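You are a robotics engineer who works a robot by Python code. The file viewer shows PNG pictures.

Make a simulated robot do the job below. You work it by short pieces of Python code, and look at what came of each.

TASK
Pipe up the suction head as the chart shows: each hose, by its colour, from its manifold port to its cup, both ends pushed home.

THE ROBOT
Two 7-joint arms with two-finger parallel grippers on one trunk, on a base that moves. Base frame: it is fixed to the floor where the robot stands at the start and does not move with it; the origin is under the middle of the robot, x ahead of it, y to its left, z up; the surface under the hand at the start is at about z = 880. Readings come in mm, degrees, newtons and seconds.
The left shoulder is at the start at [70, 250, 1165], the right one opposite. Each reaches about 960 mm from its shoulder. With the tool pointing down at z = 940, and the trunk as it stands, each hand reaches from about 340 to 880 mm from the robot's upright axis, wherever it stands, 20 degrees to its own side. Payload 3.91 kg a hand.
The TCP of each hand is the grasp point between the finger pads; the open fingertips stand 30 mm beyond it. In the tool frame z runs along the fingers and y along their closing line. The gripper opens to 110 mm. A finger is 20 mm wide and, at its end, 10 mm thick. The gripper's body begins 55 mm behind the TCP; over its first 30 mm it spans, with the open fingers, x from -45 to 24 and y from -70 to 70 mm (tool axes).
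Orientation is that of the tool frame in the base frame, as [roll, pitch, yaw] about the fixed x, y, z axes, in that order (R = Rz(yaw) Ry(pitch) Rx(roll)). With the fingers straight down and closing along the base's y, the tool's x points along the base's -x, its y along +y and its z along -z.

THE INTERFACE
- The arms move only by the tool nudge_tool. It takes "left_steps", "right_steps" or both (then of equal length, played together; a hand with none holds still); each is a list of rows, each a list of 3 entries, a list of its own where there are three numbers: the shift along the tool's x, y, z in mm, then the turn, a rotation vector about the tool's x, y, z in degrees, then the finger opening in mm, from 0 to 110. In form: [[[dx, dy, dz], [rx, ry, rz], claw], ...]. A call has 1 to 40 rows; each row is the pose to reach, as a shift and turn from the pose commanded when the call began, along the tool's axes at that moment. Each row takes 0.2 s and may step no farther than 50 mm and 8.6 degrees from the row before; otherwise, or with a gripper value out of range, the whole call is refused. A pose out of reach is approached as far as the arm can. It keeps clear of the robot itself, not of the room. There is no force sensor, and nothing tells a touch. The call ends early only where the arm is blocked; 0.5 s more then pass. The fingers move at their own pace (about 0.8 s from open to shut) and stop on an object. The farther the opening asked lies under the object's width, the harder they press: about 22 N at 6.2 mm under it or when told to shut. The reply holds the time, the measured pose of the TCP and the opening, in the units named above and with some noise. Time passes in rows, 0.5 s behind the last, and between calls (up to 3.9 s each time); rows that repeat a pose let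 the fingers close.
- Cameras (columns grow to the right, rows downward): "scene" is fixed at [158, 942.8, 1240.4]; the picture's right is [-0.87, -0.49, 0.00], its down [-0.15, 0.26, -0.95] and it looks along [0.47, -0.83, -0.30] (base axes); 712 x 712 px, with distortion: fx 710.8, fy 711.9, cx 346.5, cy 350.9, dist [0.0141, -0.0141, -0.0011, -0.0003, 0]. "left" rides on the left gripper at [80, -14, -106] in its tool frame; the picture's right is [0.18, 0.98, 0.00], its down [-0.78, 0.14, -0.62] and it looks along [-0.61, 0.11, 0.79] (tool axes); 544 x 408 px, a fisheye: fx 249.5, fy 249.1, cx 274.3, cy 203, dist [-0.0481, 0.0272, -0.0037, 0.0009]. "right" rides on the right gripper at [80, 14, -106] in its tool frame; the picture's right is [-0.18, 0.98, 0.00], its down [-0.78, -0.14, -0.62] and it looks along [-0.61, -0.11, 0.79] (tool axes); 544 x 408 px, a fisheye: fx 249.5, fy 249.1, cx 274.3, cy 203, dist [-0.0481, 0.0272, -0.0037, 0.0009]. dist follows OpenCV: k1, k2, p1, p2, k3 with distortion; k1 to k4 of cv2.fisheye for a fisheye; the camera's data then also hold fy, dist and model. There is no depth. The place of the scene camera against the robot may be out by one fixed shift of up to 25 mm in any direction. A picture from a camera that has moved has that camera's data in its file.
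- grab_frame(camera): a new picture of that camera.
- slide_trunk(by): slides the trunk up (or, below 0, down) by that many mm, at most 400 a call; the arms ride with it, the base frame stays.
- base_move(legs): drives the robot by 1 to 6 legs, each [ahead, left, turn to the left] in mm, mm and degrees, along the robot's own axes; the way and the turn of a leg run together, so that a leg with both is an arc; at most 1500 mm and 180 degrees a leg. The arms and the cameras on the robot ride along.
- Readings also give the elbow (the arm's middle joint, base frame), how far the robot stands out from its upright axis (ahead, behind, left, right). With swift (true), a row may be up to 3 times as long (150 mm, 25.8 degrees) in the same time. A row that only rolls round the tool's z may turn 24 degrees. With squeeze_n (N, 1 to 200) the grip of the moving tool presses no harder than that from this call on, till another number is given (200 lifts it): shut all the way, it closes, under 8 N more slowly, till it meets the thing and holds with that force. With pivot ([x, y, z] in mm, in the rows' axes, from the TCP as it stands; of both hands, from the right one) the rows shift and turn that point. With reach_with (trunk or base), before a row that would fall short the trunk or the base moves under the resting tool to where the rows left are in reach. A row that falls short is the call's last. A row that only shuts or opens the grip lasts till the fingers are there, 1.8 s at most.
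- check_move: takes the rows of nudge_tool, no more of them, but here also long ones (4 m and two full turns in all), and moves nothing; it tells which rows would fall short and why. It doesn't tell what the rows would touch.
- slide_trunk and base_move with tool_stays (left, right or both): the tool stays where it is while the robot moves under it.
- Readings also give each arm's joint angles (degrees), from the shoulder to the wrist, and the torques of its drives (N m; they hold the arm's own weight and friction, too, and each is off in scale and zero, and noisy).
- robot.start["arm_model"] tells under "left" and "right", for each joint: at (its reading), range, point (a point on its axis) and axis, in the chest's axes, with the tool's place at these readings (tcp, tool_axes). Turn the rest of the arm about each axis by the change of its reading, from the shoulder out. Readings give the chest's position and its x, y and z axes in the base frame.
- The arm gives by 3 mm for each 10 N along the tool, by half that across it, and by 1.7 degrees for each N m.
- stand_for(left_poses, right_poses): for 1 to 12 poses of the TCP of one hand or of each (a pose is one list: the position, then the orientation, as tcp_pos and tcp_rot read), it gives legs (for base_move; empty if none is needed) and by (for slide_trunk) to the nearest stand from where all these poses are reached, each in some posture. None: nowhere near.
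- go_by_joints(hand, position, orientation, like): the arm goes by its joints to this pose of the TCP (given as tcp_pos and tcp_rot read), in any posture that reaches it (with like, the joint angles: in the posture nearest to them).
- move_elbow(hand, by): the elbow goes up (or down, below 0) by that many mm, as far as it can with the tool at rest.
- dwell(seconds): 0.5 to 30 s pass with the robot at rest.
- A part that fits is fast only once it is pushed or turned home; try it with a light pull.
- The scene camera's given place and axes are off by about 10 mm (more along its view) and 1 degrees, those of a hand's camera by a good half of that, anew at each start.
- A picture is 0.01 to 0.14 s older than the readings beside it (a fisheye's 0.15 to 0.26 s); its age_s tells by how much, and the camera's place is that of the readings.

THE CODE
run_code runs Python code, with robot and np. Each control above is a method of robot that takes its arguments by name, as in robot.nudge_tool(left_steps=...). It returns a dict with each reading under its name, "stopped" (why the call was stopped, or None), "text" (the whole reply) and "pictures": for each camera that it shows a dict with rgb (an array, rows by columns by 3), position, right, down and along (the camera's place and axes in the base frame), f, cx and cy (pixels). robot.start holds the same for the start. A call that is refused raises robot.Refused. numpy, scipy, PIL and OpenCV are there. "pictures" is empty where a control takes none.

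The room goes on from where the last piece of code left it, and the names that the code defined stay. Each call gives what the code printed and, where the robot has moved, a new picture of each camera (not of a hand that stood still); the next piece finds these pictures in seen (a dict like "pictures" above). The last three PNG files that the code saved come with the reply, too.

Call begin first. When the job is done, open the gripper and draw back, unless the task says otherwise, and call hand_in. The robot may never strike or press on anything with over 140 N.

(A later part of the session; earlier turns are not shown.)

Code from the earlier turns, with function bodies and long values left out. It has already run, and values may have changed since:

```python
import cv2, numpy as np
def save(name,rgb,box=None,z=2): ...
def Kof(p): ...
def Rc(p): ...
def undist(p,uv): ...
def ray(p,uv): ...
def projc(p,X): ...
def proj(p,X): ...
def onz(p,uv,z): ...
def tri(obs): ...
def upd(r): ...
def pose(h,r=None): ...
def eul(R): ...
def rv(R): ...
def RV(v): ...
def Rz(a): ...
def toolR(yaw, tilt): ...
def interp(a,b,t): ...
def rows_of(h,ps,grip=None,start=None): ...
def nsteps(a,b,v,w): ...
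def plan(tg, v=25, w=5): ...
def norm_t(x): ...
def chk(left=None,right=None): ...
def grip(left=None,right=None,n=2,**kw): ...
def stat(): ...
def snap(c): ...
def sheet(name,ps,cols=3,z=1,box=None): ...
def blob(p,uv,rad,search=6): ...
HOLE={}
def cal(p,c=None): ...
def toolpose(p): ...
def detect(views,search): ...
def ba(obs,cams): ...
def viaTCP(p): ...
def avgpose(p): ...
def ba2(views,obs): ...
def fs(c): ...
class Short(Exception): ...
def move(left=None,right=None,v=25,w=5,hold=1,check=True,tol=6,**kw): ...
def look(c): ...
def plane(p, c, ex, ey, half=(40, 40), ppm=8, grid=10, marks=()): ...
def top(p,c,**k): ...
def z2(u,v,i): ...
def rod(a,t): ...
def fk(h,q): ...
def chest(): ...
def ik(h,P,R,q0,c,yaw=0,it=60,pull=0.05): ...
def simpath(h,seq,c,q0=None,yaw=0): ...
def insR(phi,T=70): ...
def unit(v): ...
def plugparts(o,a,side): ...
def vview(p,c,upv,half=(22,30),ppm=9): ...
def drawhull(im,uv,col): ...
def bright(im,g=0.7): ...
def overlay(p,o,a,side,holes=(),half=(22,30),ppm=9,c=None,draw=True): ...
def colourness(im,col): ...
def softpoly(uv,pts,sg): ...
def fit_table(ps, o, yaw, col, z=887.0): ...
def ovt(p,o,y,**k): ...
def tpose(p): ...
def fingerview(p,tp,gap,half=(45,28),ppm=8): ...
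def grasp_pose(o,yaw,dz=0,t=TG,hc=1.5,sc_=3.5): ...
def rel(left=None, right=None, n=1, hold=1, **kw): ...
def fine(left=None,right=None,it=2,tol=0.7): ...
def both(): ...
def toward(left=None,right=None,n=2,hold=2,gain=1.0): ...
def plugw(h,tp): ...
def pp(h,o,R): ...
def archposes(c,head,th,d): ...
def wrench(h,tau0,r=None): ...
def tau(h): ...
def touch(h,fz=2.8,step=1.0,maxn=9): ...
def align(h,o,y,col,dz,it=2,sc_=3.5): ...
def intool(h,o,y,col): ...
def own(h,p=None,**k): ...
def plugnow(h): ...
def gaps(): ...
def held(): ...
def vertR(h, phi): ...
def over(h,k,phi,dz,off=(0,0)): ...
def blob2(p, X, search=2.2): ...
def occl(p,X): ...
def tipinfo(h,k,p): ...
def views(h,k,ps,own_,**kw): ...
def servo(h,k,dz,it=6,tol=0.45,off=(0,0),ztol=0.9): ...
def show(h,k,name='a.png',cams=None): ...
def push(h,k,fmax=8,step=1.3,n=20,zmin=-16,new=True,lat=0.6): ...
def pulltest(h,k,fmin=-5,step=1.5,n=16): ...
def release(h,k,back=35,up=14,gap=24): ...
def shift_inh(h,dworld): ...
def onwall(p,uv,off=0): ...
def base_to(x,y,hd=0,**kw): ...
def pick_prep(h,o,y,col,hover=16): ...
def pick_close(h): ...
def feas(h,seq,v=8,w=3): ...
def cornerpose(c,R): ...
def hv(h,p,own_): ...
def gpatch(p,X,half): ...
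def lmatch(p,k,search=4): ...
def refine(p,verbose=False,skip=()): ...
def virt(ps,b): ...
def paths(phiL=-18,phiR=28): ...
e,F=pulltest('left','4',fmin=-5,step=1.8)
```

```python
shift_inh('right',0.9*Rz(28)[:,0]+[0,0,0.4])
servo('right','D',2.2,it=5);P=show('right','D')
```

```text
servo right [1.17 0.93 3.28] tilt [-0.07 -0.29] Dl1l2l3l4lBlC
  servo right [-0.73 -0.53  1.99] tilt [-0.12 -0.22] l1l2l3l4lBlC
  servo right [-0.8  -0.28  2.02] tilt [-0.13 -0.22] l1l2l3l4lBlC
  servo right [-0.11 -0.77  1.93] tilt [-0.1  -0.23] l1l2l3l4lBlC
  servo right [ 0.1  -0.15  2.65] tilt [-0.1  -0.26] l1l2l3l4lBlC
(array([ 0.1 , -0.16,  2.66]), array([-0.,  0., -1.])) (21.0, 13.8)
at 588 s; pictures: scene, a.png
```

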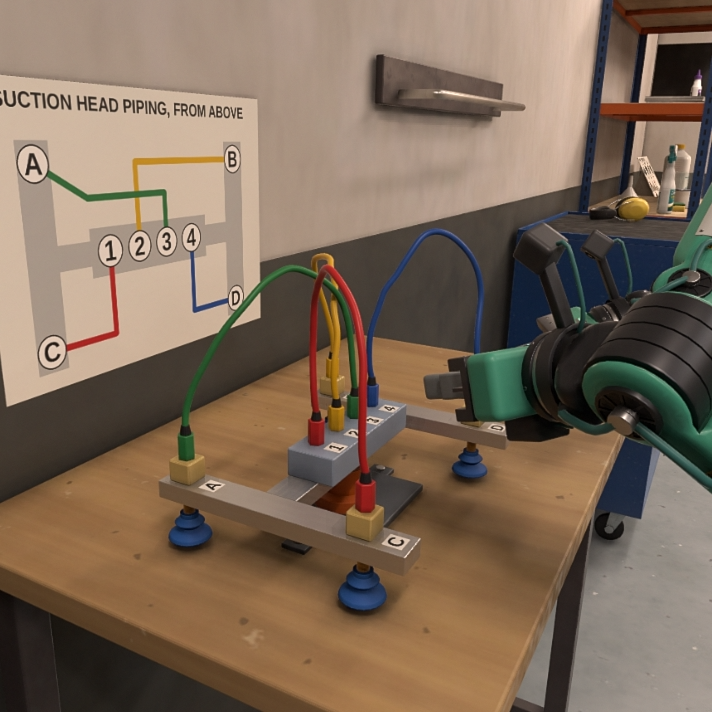

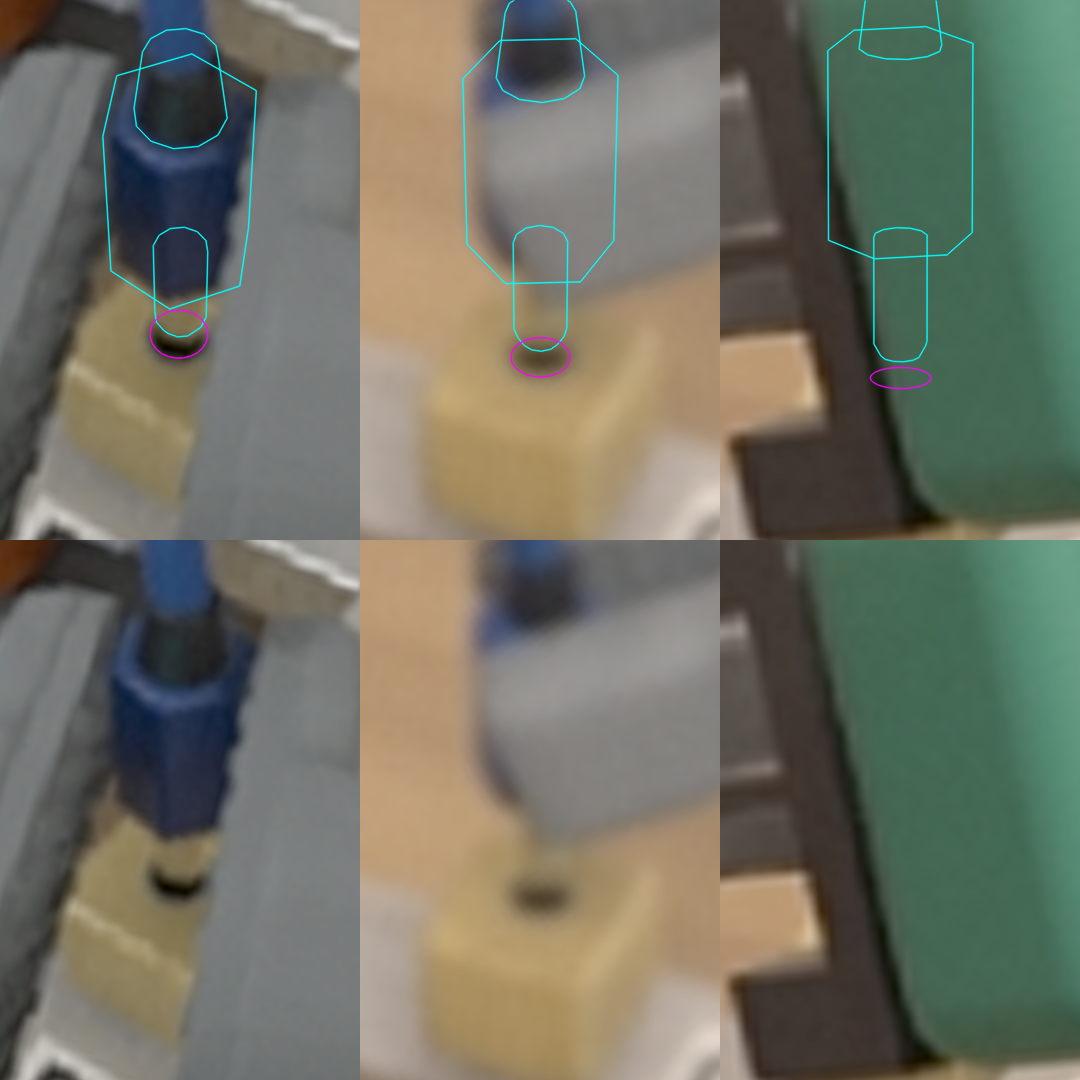

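```python
e,F=push('right','D',fmax=7,n=15)
if e[2]<-5: e,F=push('right','D',fmax=19,n=18,new=False)
P=show('right','D')
```

```text
push  0 [0.29 0.01 2.46] F [ 2.1  2.1 -1.6] tilt [-0.1 -0.2] 13.8
  push  1 [-0.05  0.07  0.8 ] F [-0.5  0.3 -0.1] tilt [-0.1 -0.2] 13.8
  push  2 [-0.21  0.1  -0.58] F [-0.9 -0.1  0.1] tilt [-0.1 -0.2] 13.8
  push  3 [-0.    0.39 -0.99] F [-0.3  0.8 -0.9] tilt [-0.1 -0.2] 13.8
  push  4 [ 0.19  0.32 -3.05] F [0.9 3.2 0.3] tilt [-0.2 -0.1] 13.8
  push  5 [ 0.32  0.24 -3.54] F [-1.5  1.1  3. ] tilt [-0.3 -0. ] 13.8
  push  6 [ 0.12  0.26 -4.41] F [-2.6 -0.7  4. ] tilt [-0.3  0. ] 13.8
  push  7 [ 0.16  0.41 -5.83] F [-0.   1.2  2.3] tilt [-0.2  0. ] 13.8
  push  8 [ 0.28  0.18 -7.44] F [-1.5  0.6  4.2] tilt [-0.3  0.1] 13.8
  push  9 [ 0.37  0.28 -8.66] F [0.2 2.  3.9] tilt [-0.3  0.1] 13.8
  push 10 [ 0.29  0.41 -9.21] F [-0.5  1.4  5.7] tilt [-0.4  0.3] 13.8
  push 11 [ 0.21  0.41 -9.49] F [-1.6  0.7  7.9] tilt [-0.4  0.4] 13.8
  push  0 [ 0.41  0.21 -9.69] F [-0.7  3.4  8.2] tilt [-0.4  0.3] 13.8
  push  1 [  0.18   0.31 -10.3 ] F [-1.1  4.1 10. ] tilt [-0.5  0.4] 13.8
  push  2 [  0.18   0.39 -11.16] F [-1.8  3.6 11.7] tilt [-0.6  0.6] 13.8
  push  3 [  0.41   0.32 -12.42] F [-0.6  3.6  8.3] tilt [-0.6  0.3] 13.8
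  push  4 [  0.29   0.25 -14.56] F [-2.1  2.8  9.4] tilt [-0.5  0.3] 13.8
  push  5 [  0.13   0.27 -14.49] F [-3.9  0.2 12.7] tilt [-0.4  0.5] 13.8
  push  6 [  0.27   0.22 -15.05] F [-2.6  1.1 12.2] tilt [-0.3  0.5] 13.8
  push  7 [  0.11   0.24 -15.02] F [-0.4  2.7 16.2] tilt [-0.3  0.6] 13.8
  push  8 [  0.03   0.24 -14.93] F [-0.5  3.4 18. ] tilt [-0.4  0.7] 13.8
  push  9 [  0.23   0.27 -15.04] F [ 0.1  4.5 19.2] tilt [-0.5  0.8] 13.8
(array([  0.23,   0.27, -15.04]), array([ 0.01,  0.01, -1.  ])) (21.0, 13.8)
at 600 s; pictures: scene, right, a.png
```

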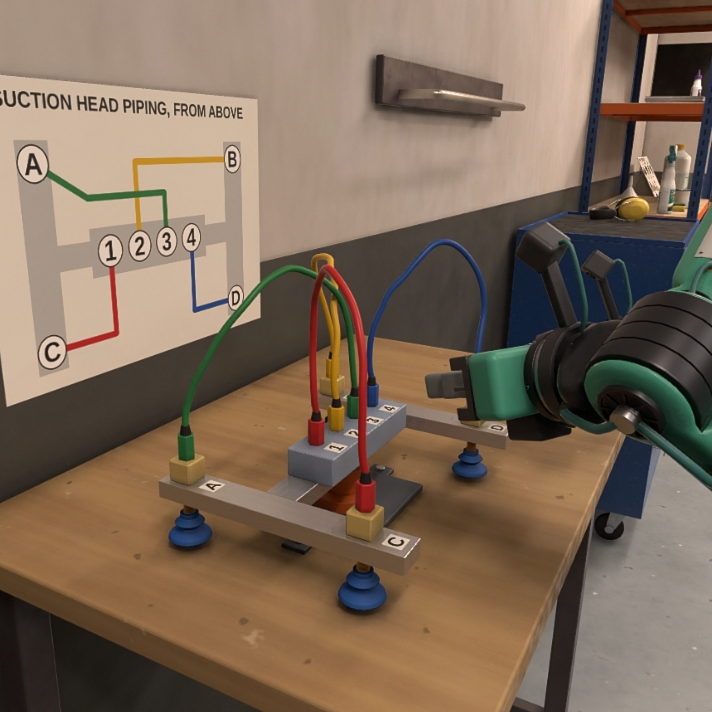

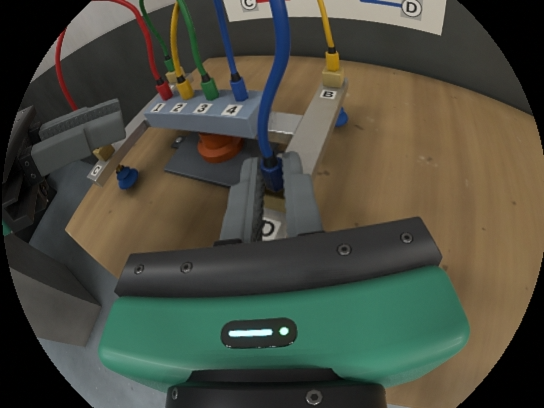

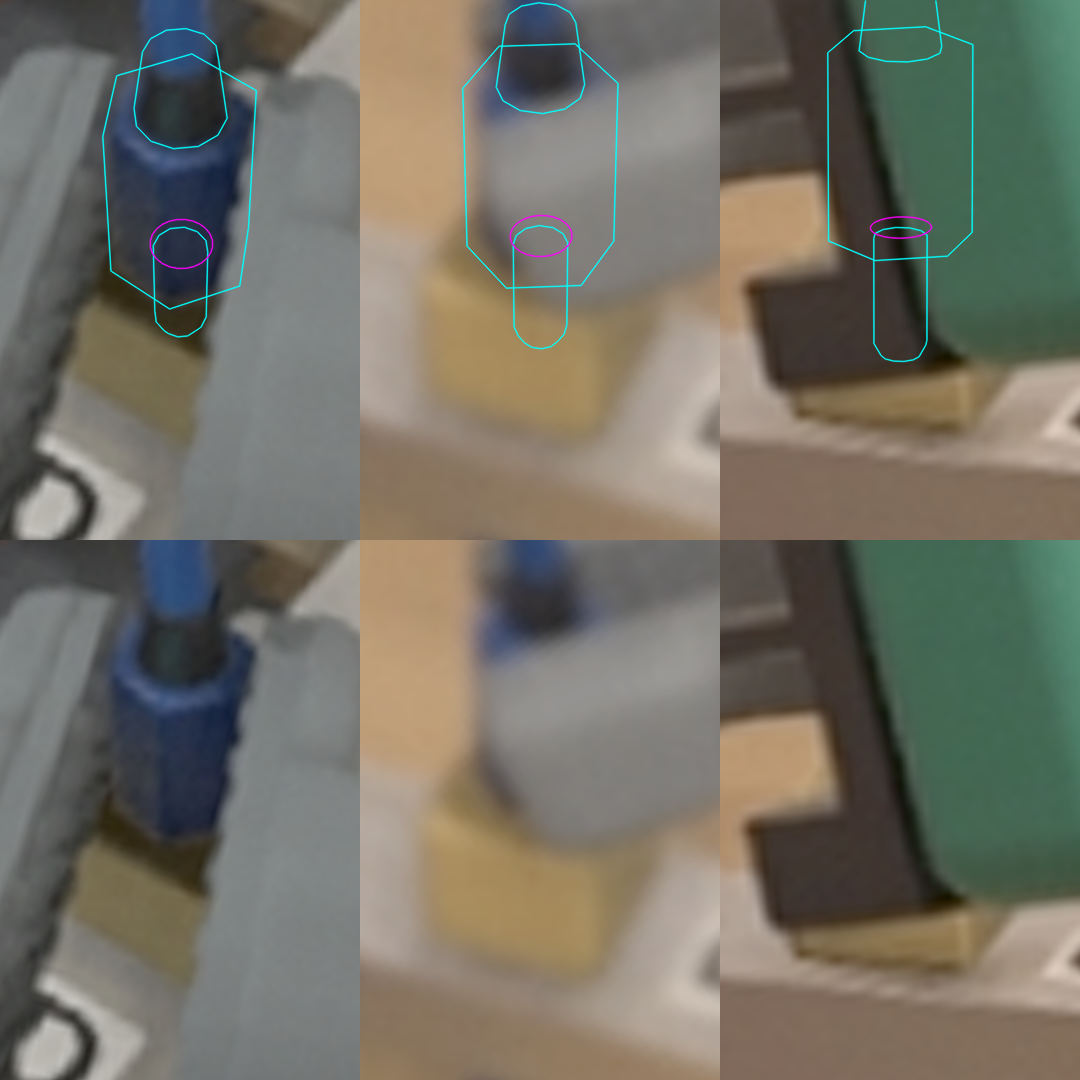

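```python
e,F=pulltest('right','D',fmin=-5,step=1.8)
assert e[2]<-13.3
release('right','D',back=55,up=20,gap=24)
move(left=([270,420,1060],insR(-32)),v=12,w=3)
move(right=([290,230,1020],insR(33)),v=12,w=3)
P={c:refine(look(c),True) for c in('left','right','scene')}
def seat(p,k):
    o=HOLE[k];im,pr=vview(p,o+[0,0,10],np.array([0,0,1.]),(17,25),11);im=bright(im)
    for X in(plugparts(o,np.array([0,0,-1.]),np.array([1.,0,0]))['boot'],):
        drawhull(im,pr(X),(0,255,255))
    t=np.arange(24)*np.pi/12;drawhull(im,pr(o+7*np.c_[np.cos(t),np.sin(t),0*t]),(255,0,255))
    cv2.putText(im,k,(5,25),0,0.9,(255,255,255),2);return im
sheet('a.png',[seat(P['scene'],k) for k in '1234ABCD'],4);sheet('b.png',[seat(P['right'],k) for k in '1234ABCD'],4);stat()
```

```text
pull  0 [  0.31   0.25 -14.88] F [ 0.9  5.2 17. ] 13.8
  pull  1 [  0.36   0.33 -14.72] F [ 0.9  4.7 13.3] 13.8
  pull  2 [  0.16   0.32 -14.81] F [2.1 5.3 9.1] 13.8
  pull  3 [  0.22   0.33 -14.99] F [0.2 3.  7.9] 13.8
  pull  4 [  0.24   0.19 -14.79] F [-0.7  2.   4.9] 13.8
  pull  5 [  0.23   0.2  -14.67] F [ 3.5  4.  -2.4] 13.8
  pull  6 [  0.14   0.22 -14.74] F [ 3.1  5.1 -4.8] 13.8
  pull  7 [  0.2    0.22 -14.52] F [ 4.9  6.2 -9.2] 13.8
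  before release [1.8 5.8 1.5] [  0.22   0.31 -15.21]
gap 21.0 23.8
   left err [ 1.9 -2.5 -1. ] [ 0.18 -0.23  0.25]
  refine left l1l2l3l4lAlD [-1.82  0.1  -0.23  0.    0.05  0.03] res 0.18
  refine right l1l2l3l4lBlClD [ 1.75 -0.35 -0.61 -0.08  0.02 -0.39] res 0.22
  refine scene l1l4lAlClD [ 0.01 -0.29  0.01 -0.    0.01  0.01] res 0.54
left [271.9, 417.6, 1058.9] [-179.2, -70.1, -32.5] gap 21.0 q [12.9, 8.5, 11.8, 118.3, 46.2, -71.9, 150.2] elb [-167.4, 470.3, 889.4]
right [288.7, 230.5, 1018.8] [179.0, -69.8, 34.0] gap 23.8 q [96.2, 12.4, -126.5, 103.2, -4.2, -50.9, -60.3] elb [110.8, -167.5, 1301.5]
base [-348.9, 161.0, -0.4] chest [-344.8, 160.0, 1271.9] out [676.0, 290.0, 420.0, 394.0] t 611.9
at 612 s; pictures: scene, right, left, a.png, b.png
```

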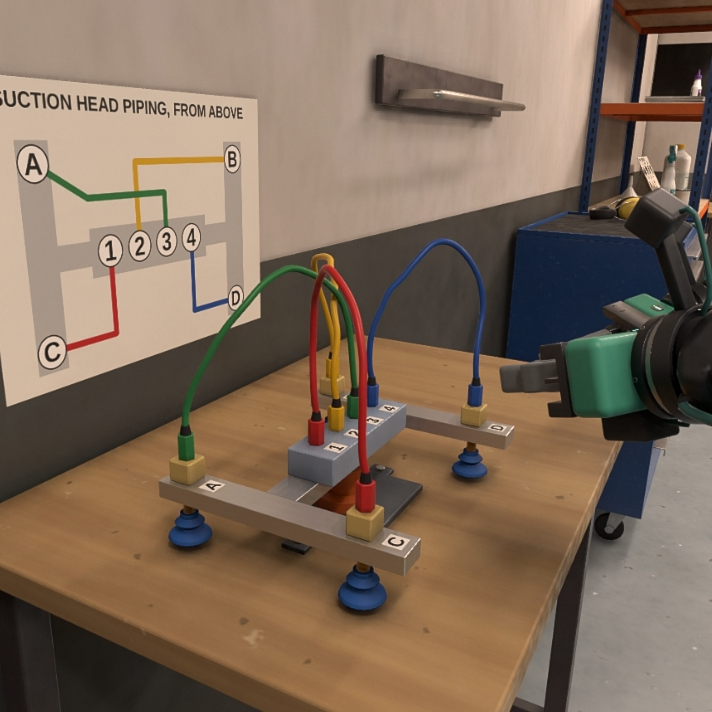

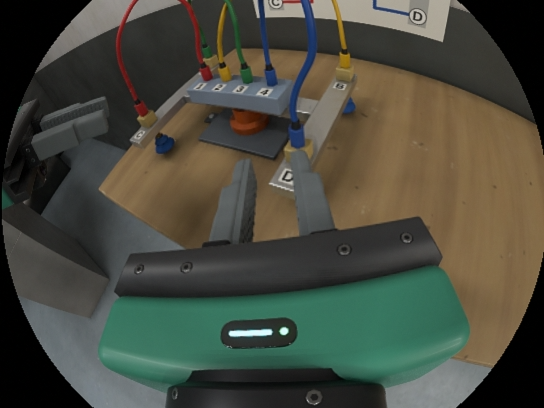

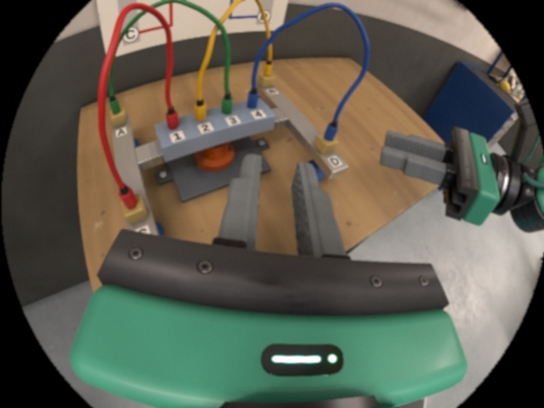

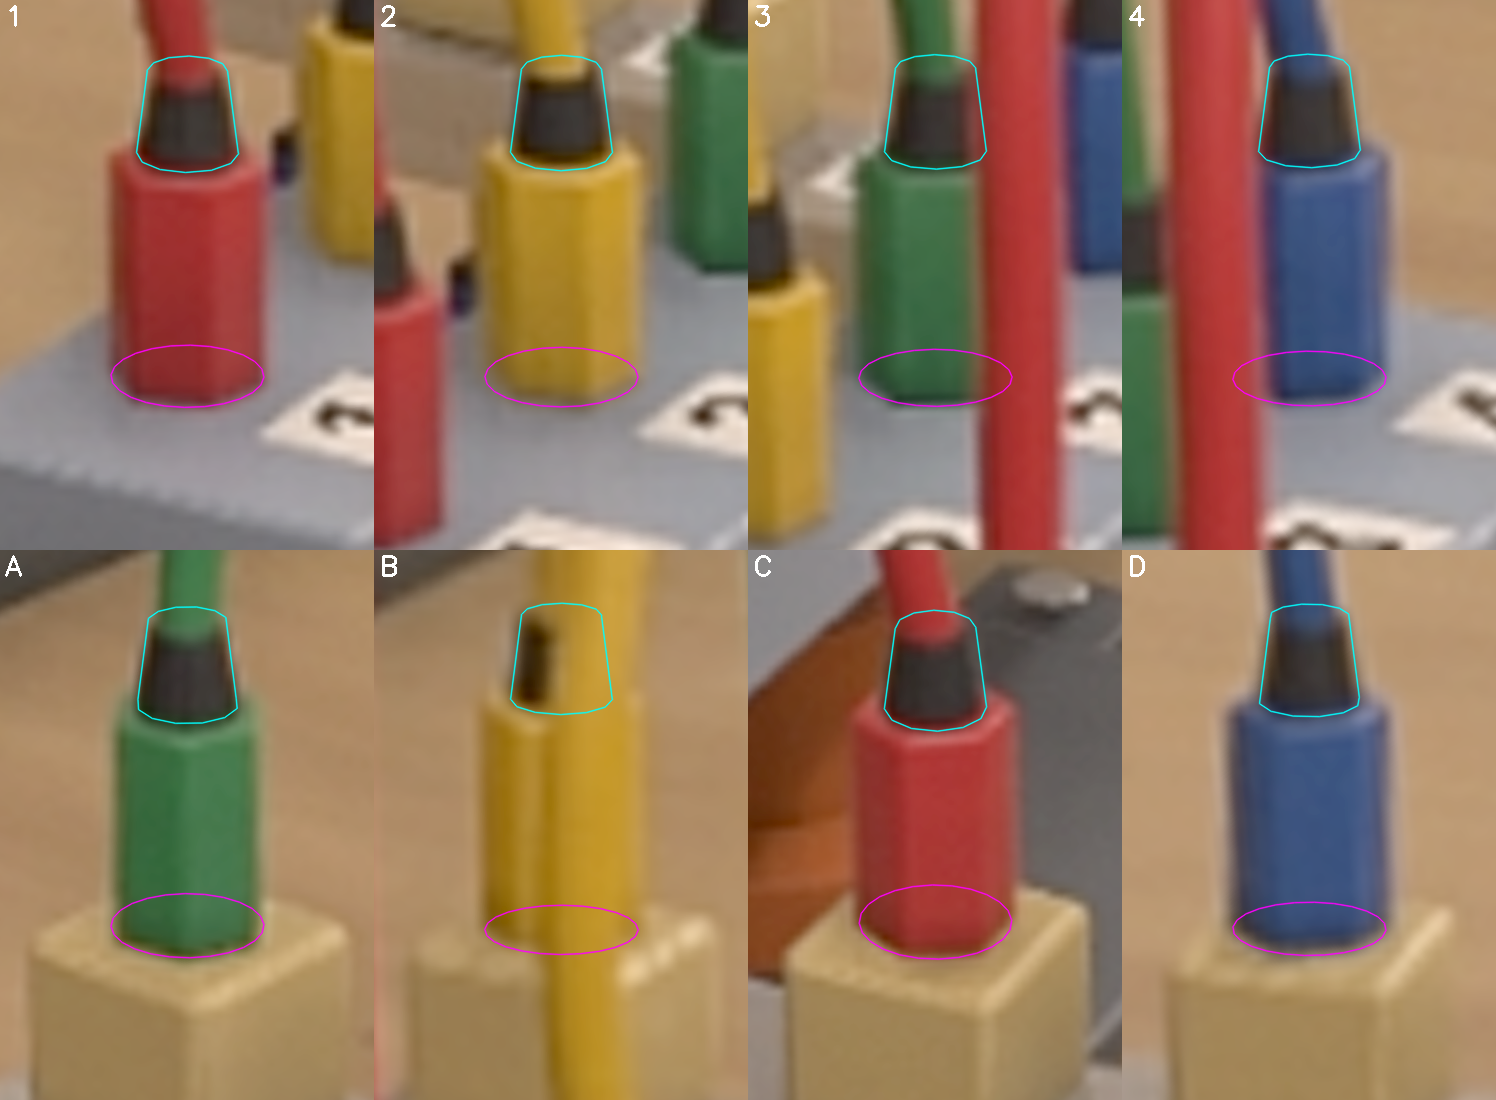

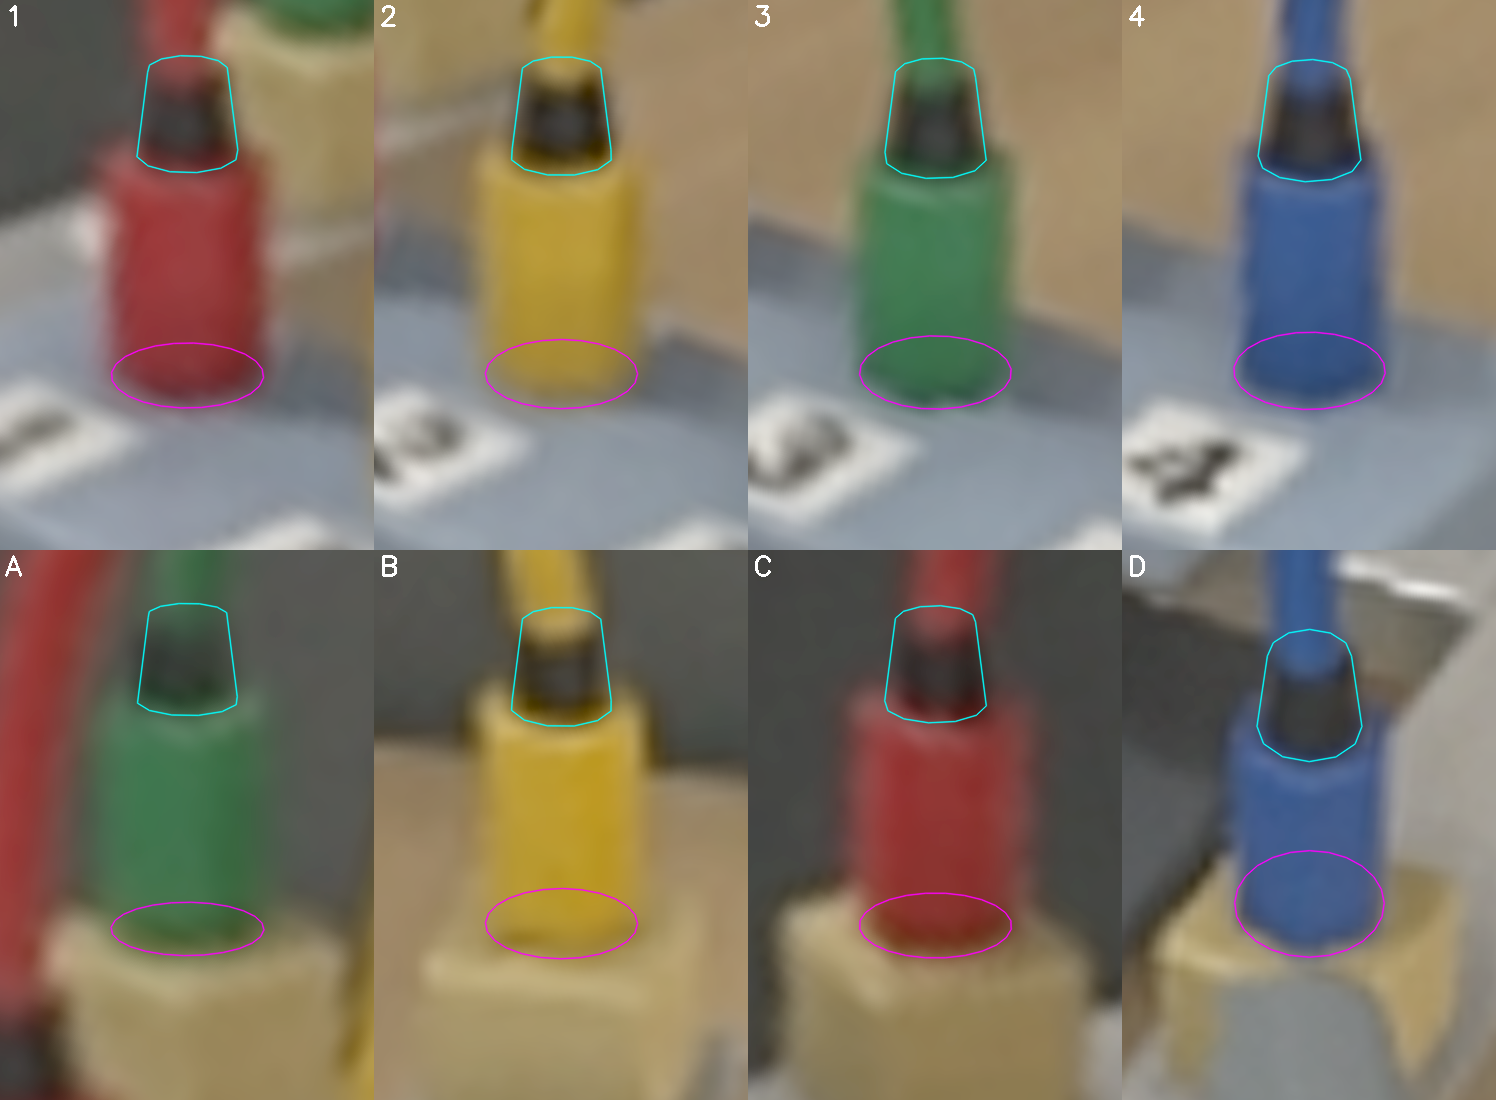

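```python
r=upd(robot.base_move(legs=[[-150,0,0]]));r=upd(robot.slide_trunk(by=60))
grip(left=110,right=110,n=3);r=upd(robot.dwell(seconds=5))
p=refine(look('scene'));sheet('a.png',[seat(p,k) for k in '1234ABCD'],4);stat()
```

```text
gap 109.7 109.8
left [120.6, 417.9, 1118.7] [-179.9, -70.1, -31.9] gap 109.7 q [12.9, 8.5, 11.8, 118.2, 46.2, -72.0, 150.4] elb [-318.4, 472.4, 951.6]
right [139.0, 232.9, 1079.0] [179.0, -69.7, 33.8] gap 109.8 q [96.2, 12.4, -126.5, 103.1, -4.0, -50.7, -60.5] elb [-43.3, -162.7, 1361.1]
base [-500.3, 164.7, -0.8] chest [-495.1, 162.9, 1332.5] out [701.0, 290.0, 420.0, 394.0] t 621.5
at 622 s; pictures: scene, right, left, a.png
```

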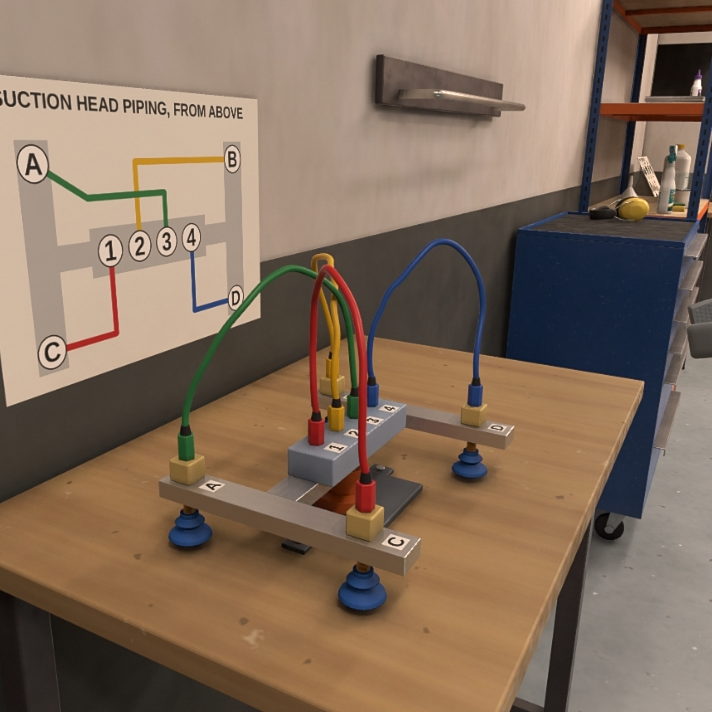

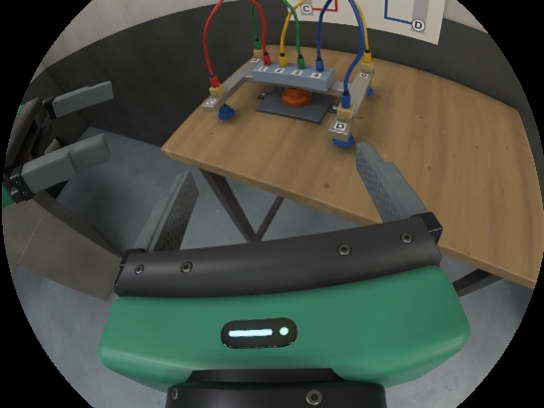

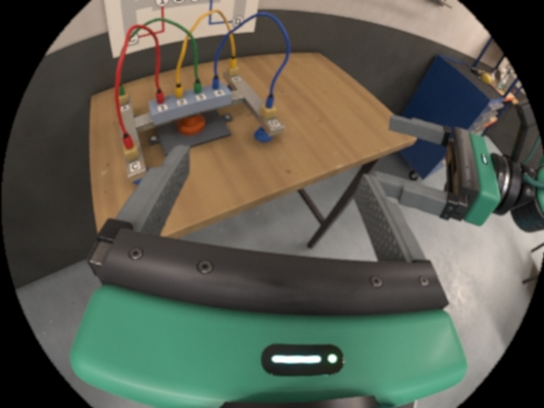

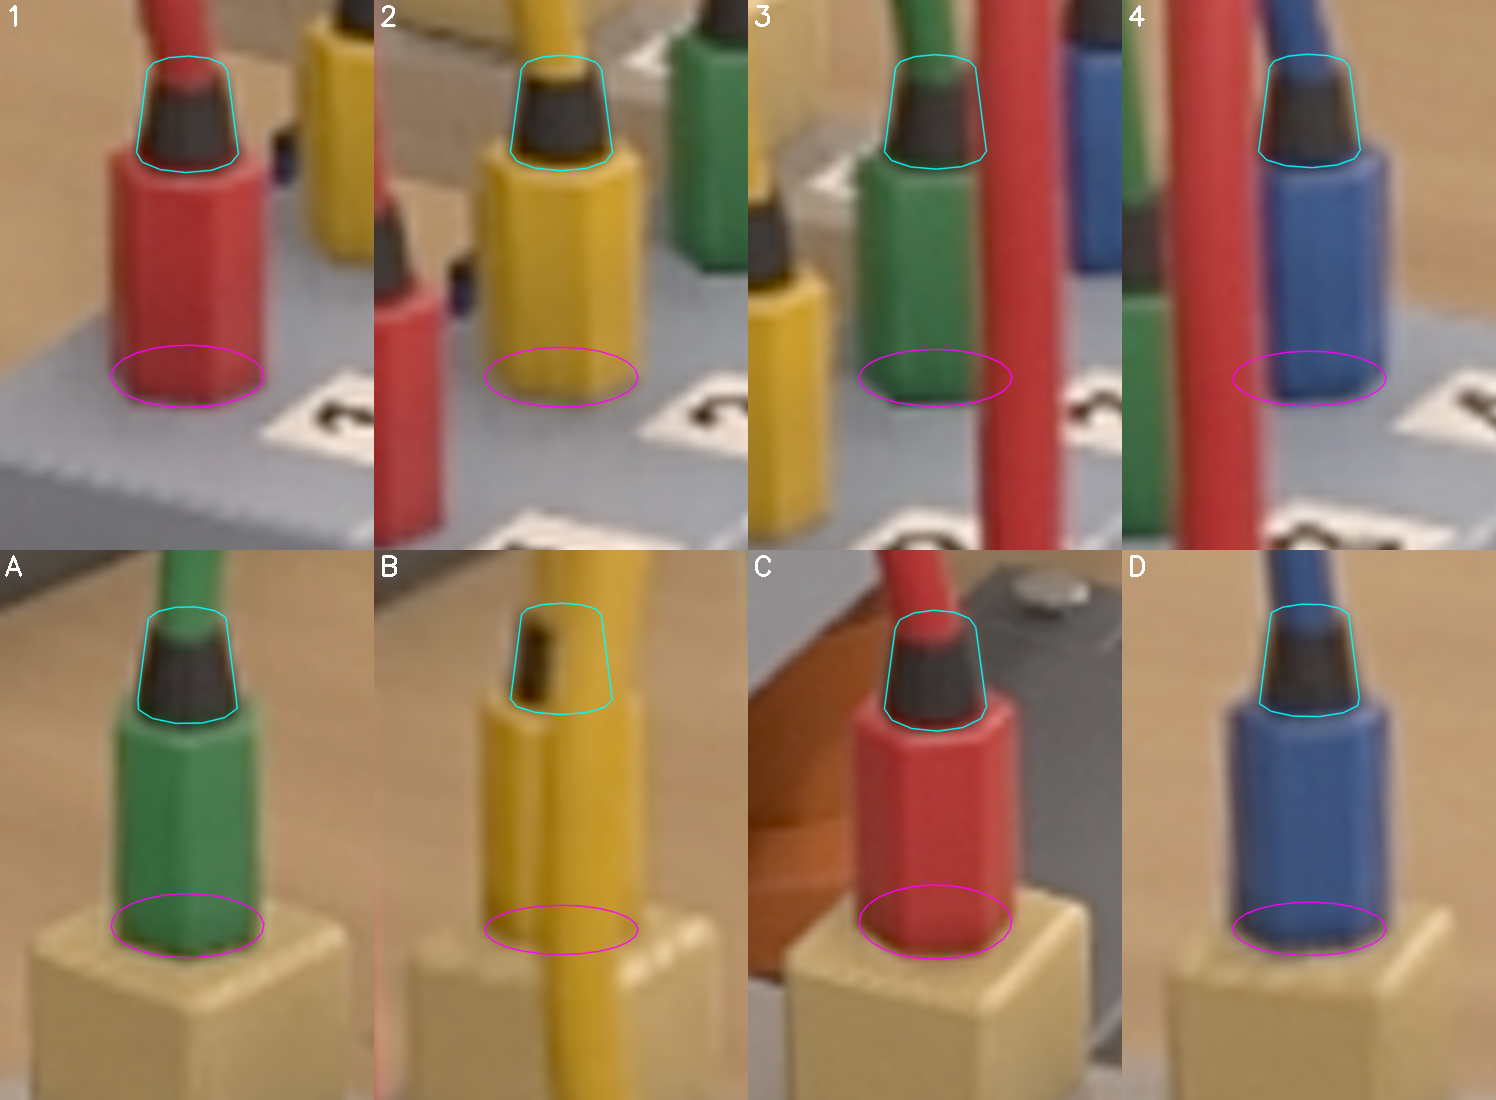

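Request:
hand_in()

```text
Handed in.
```

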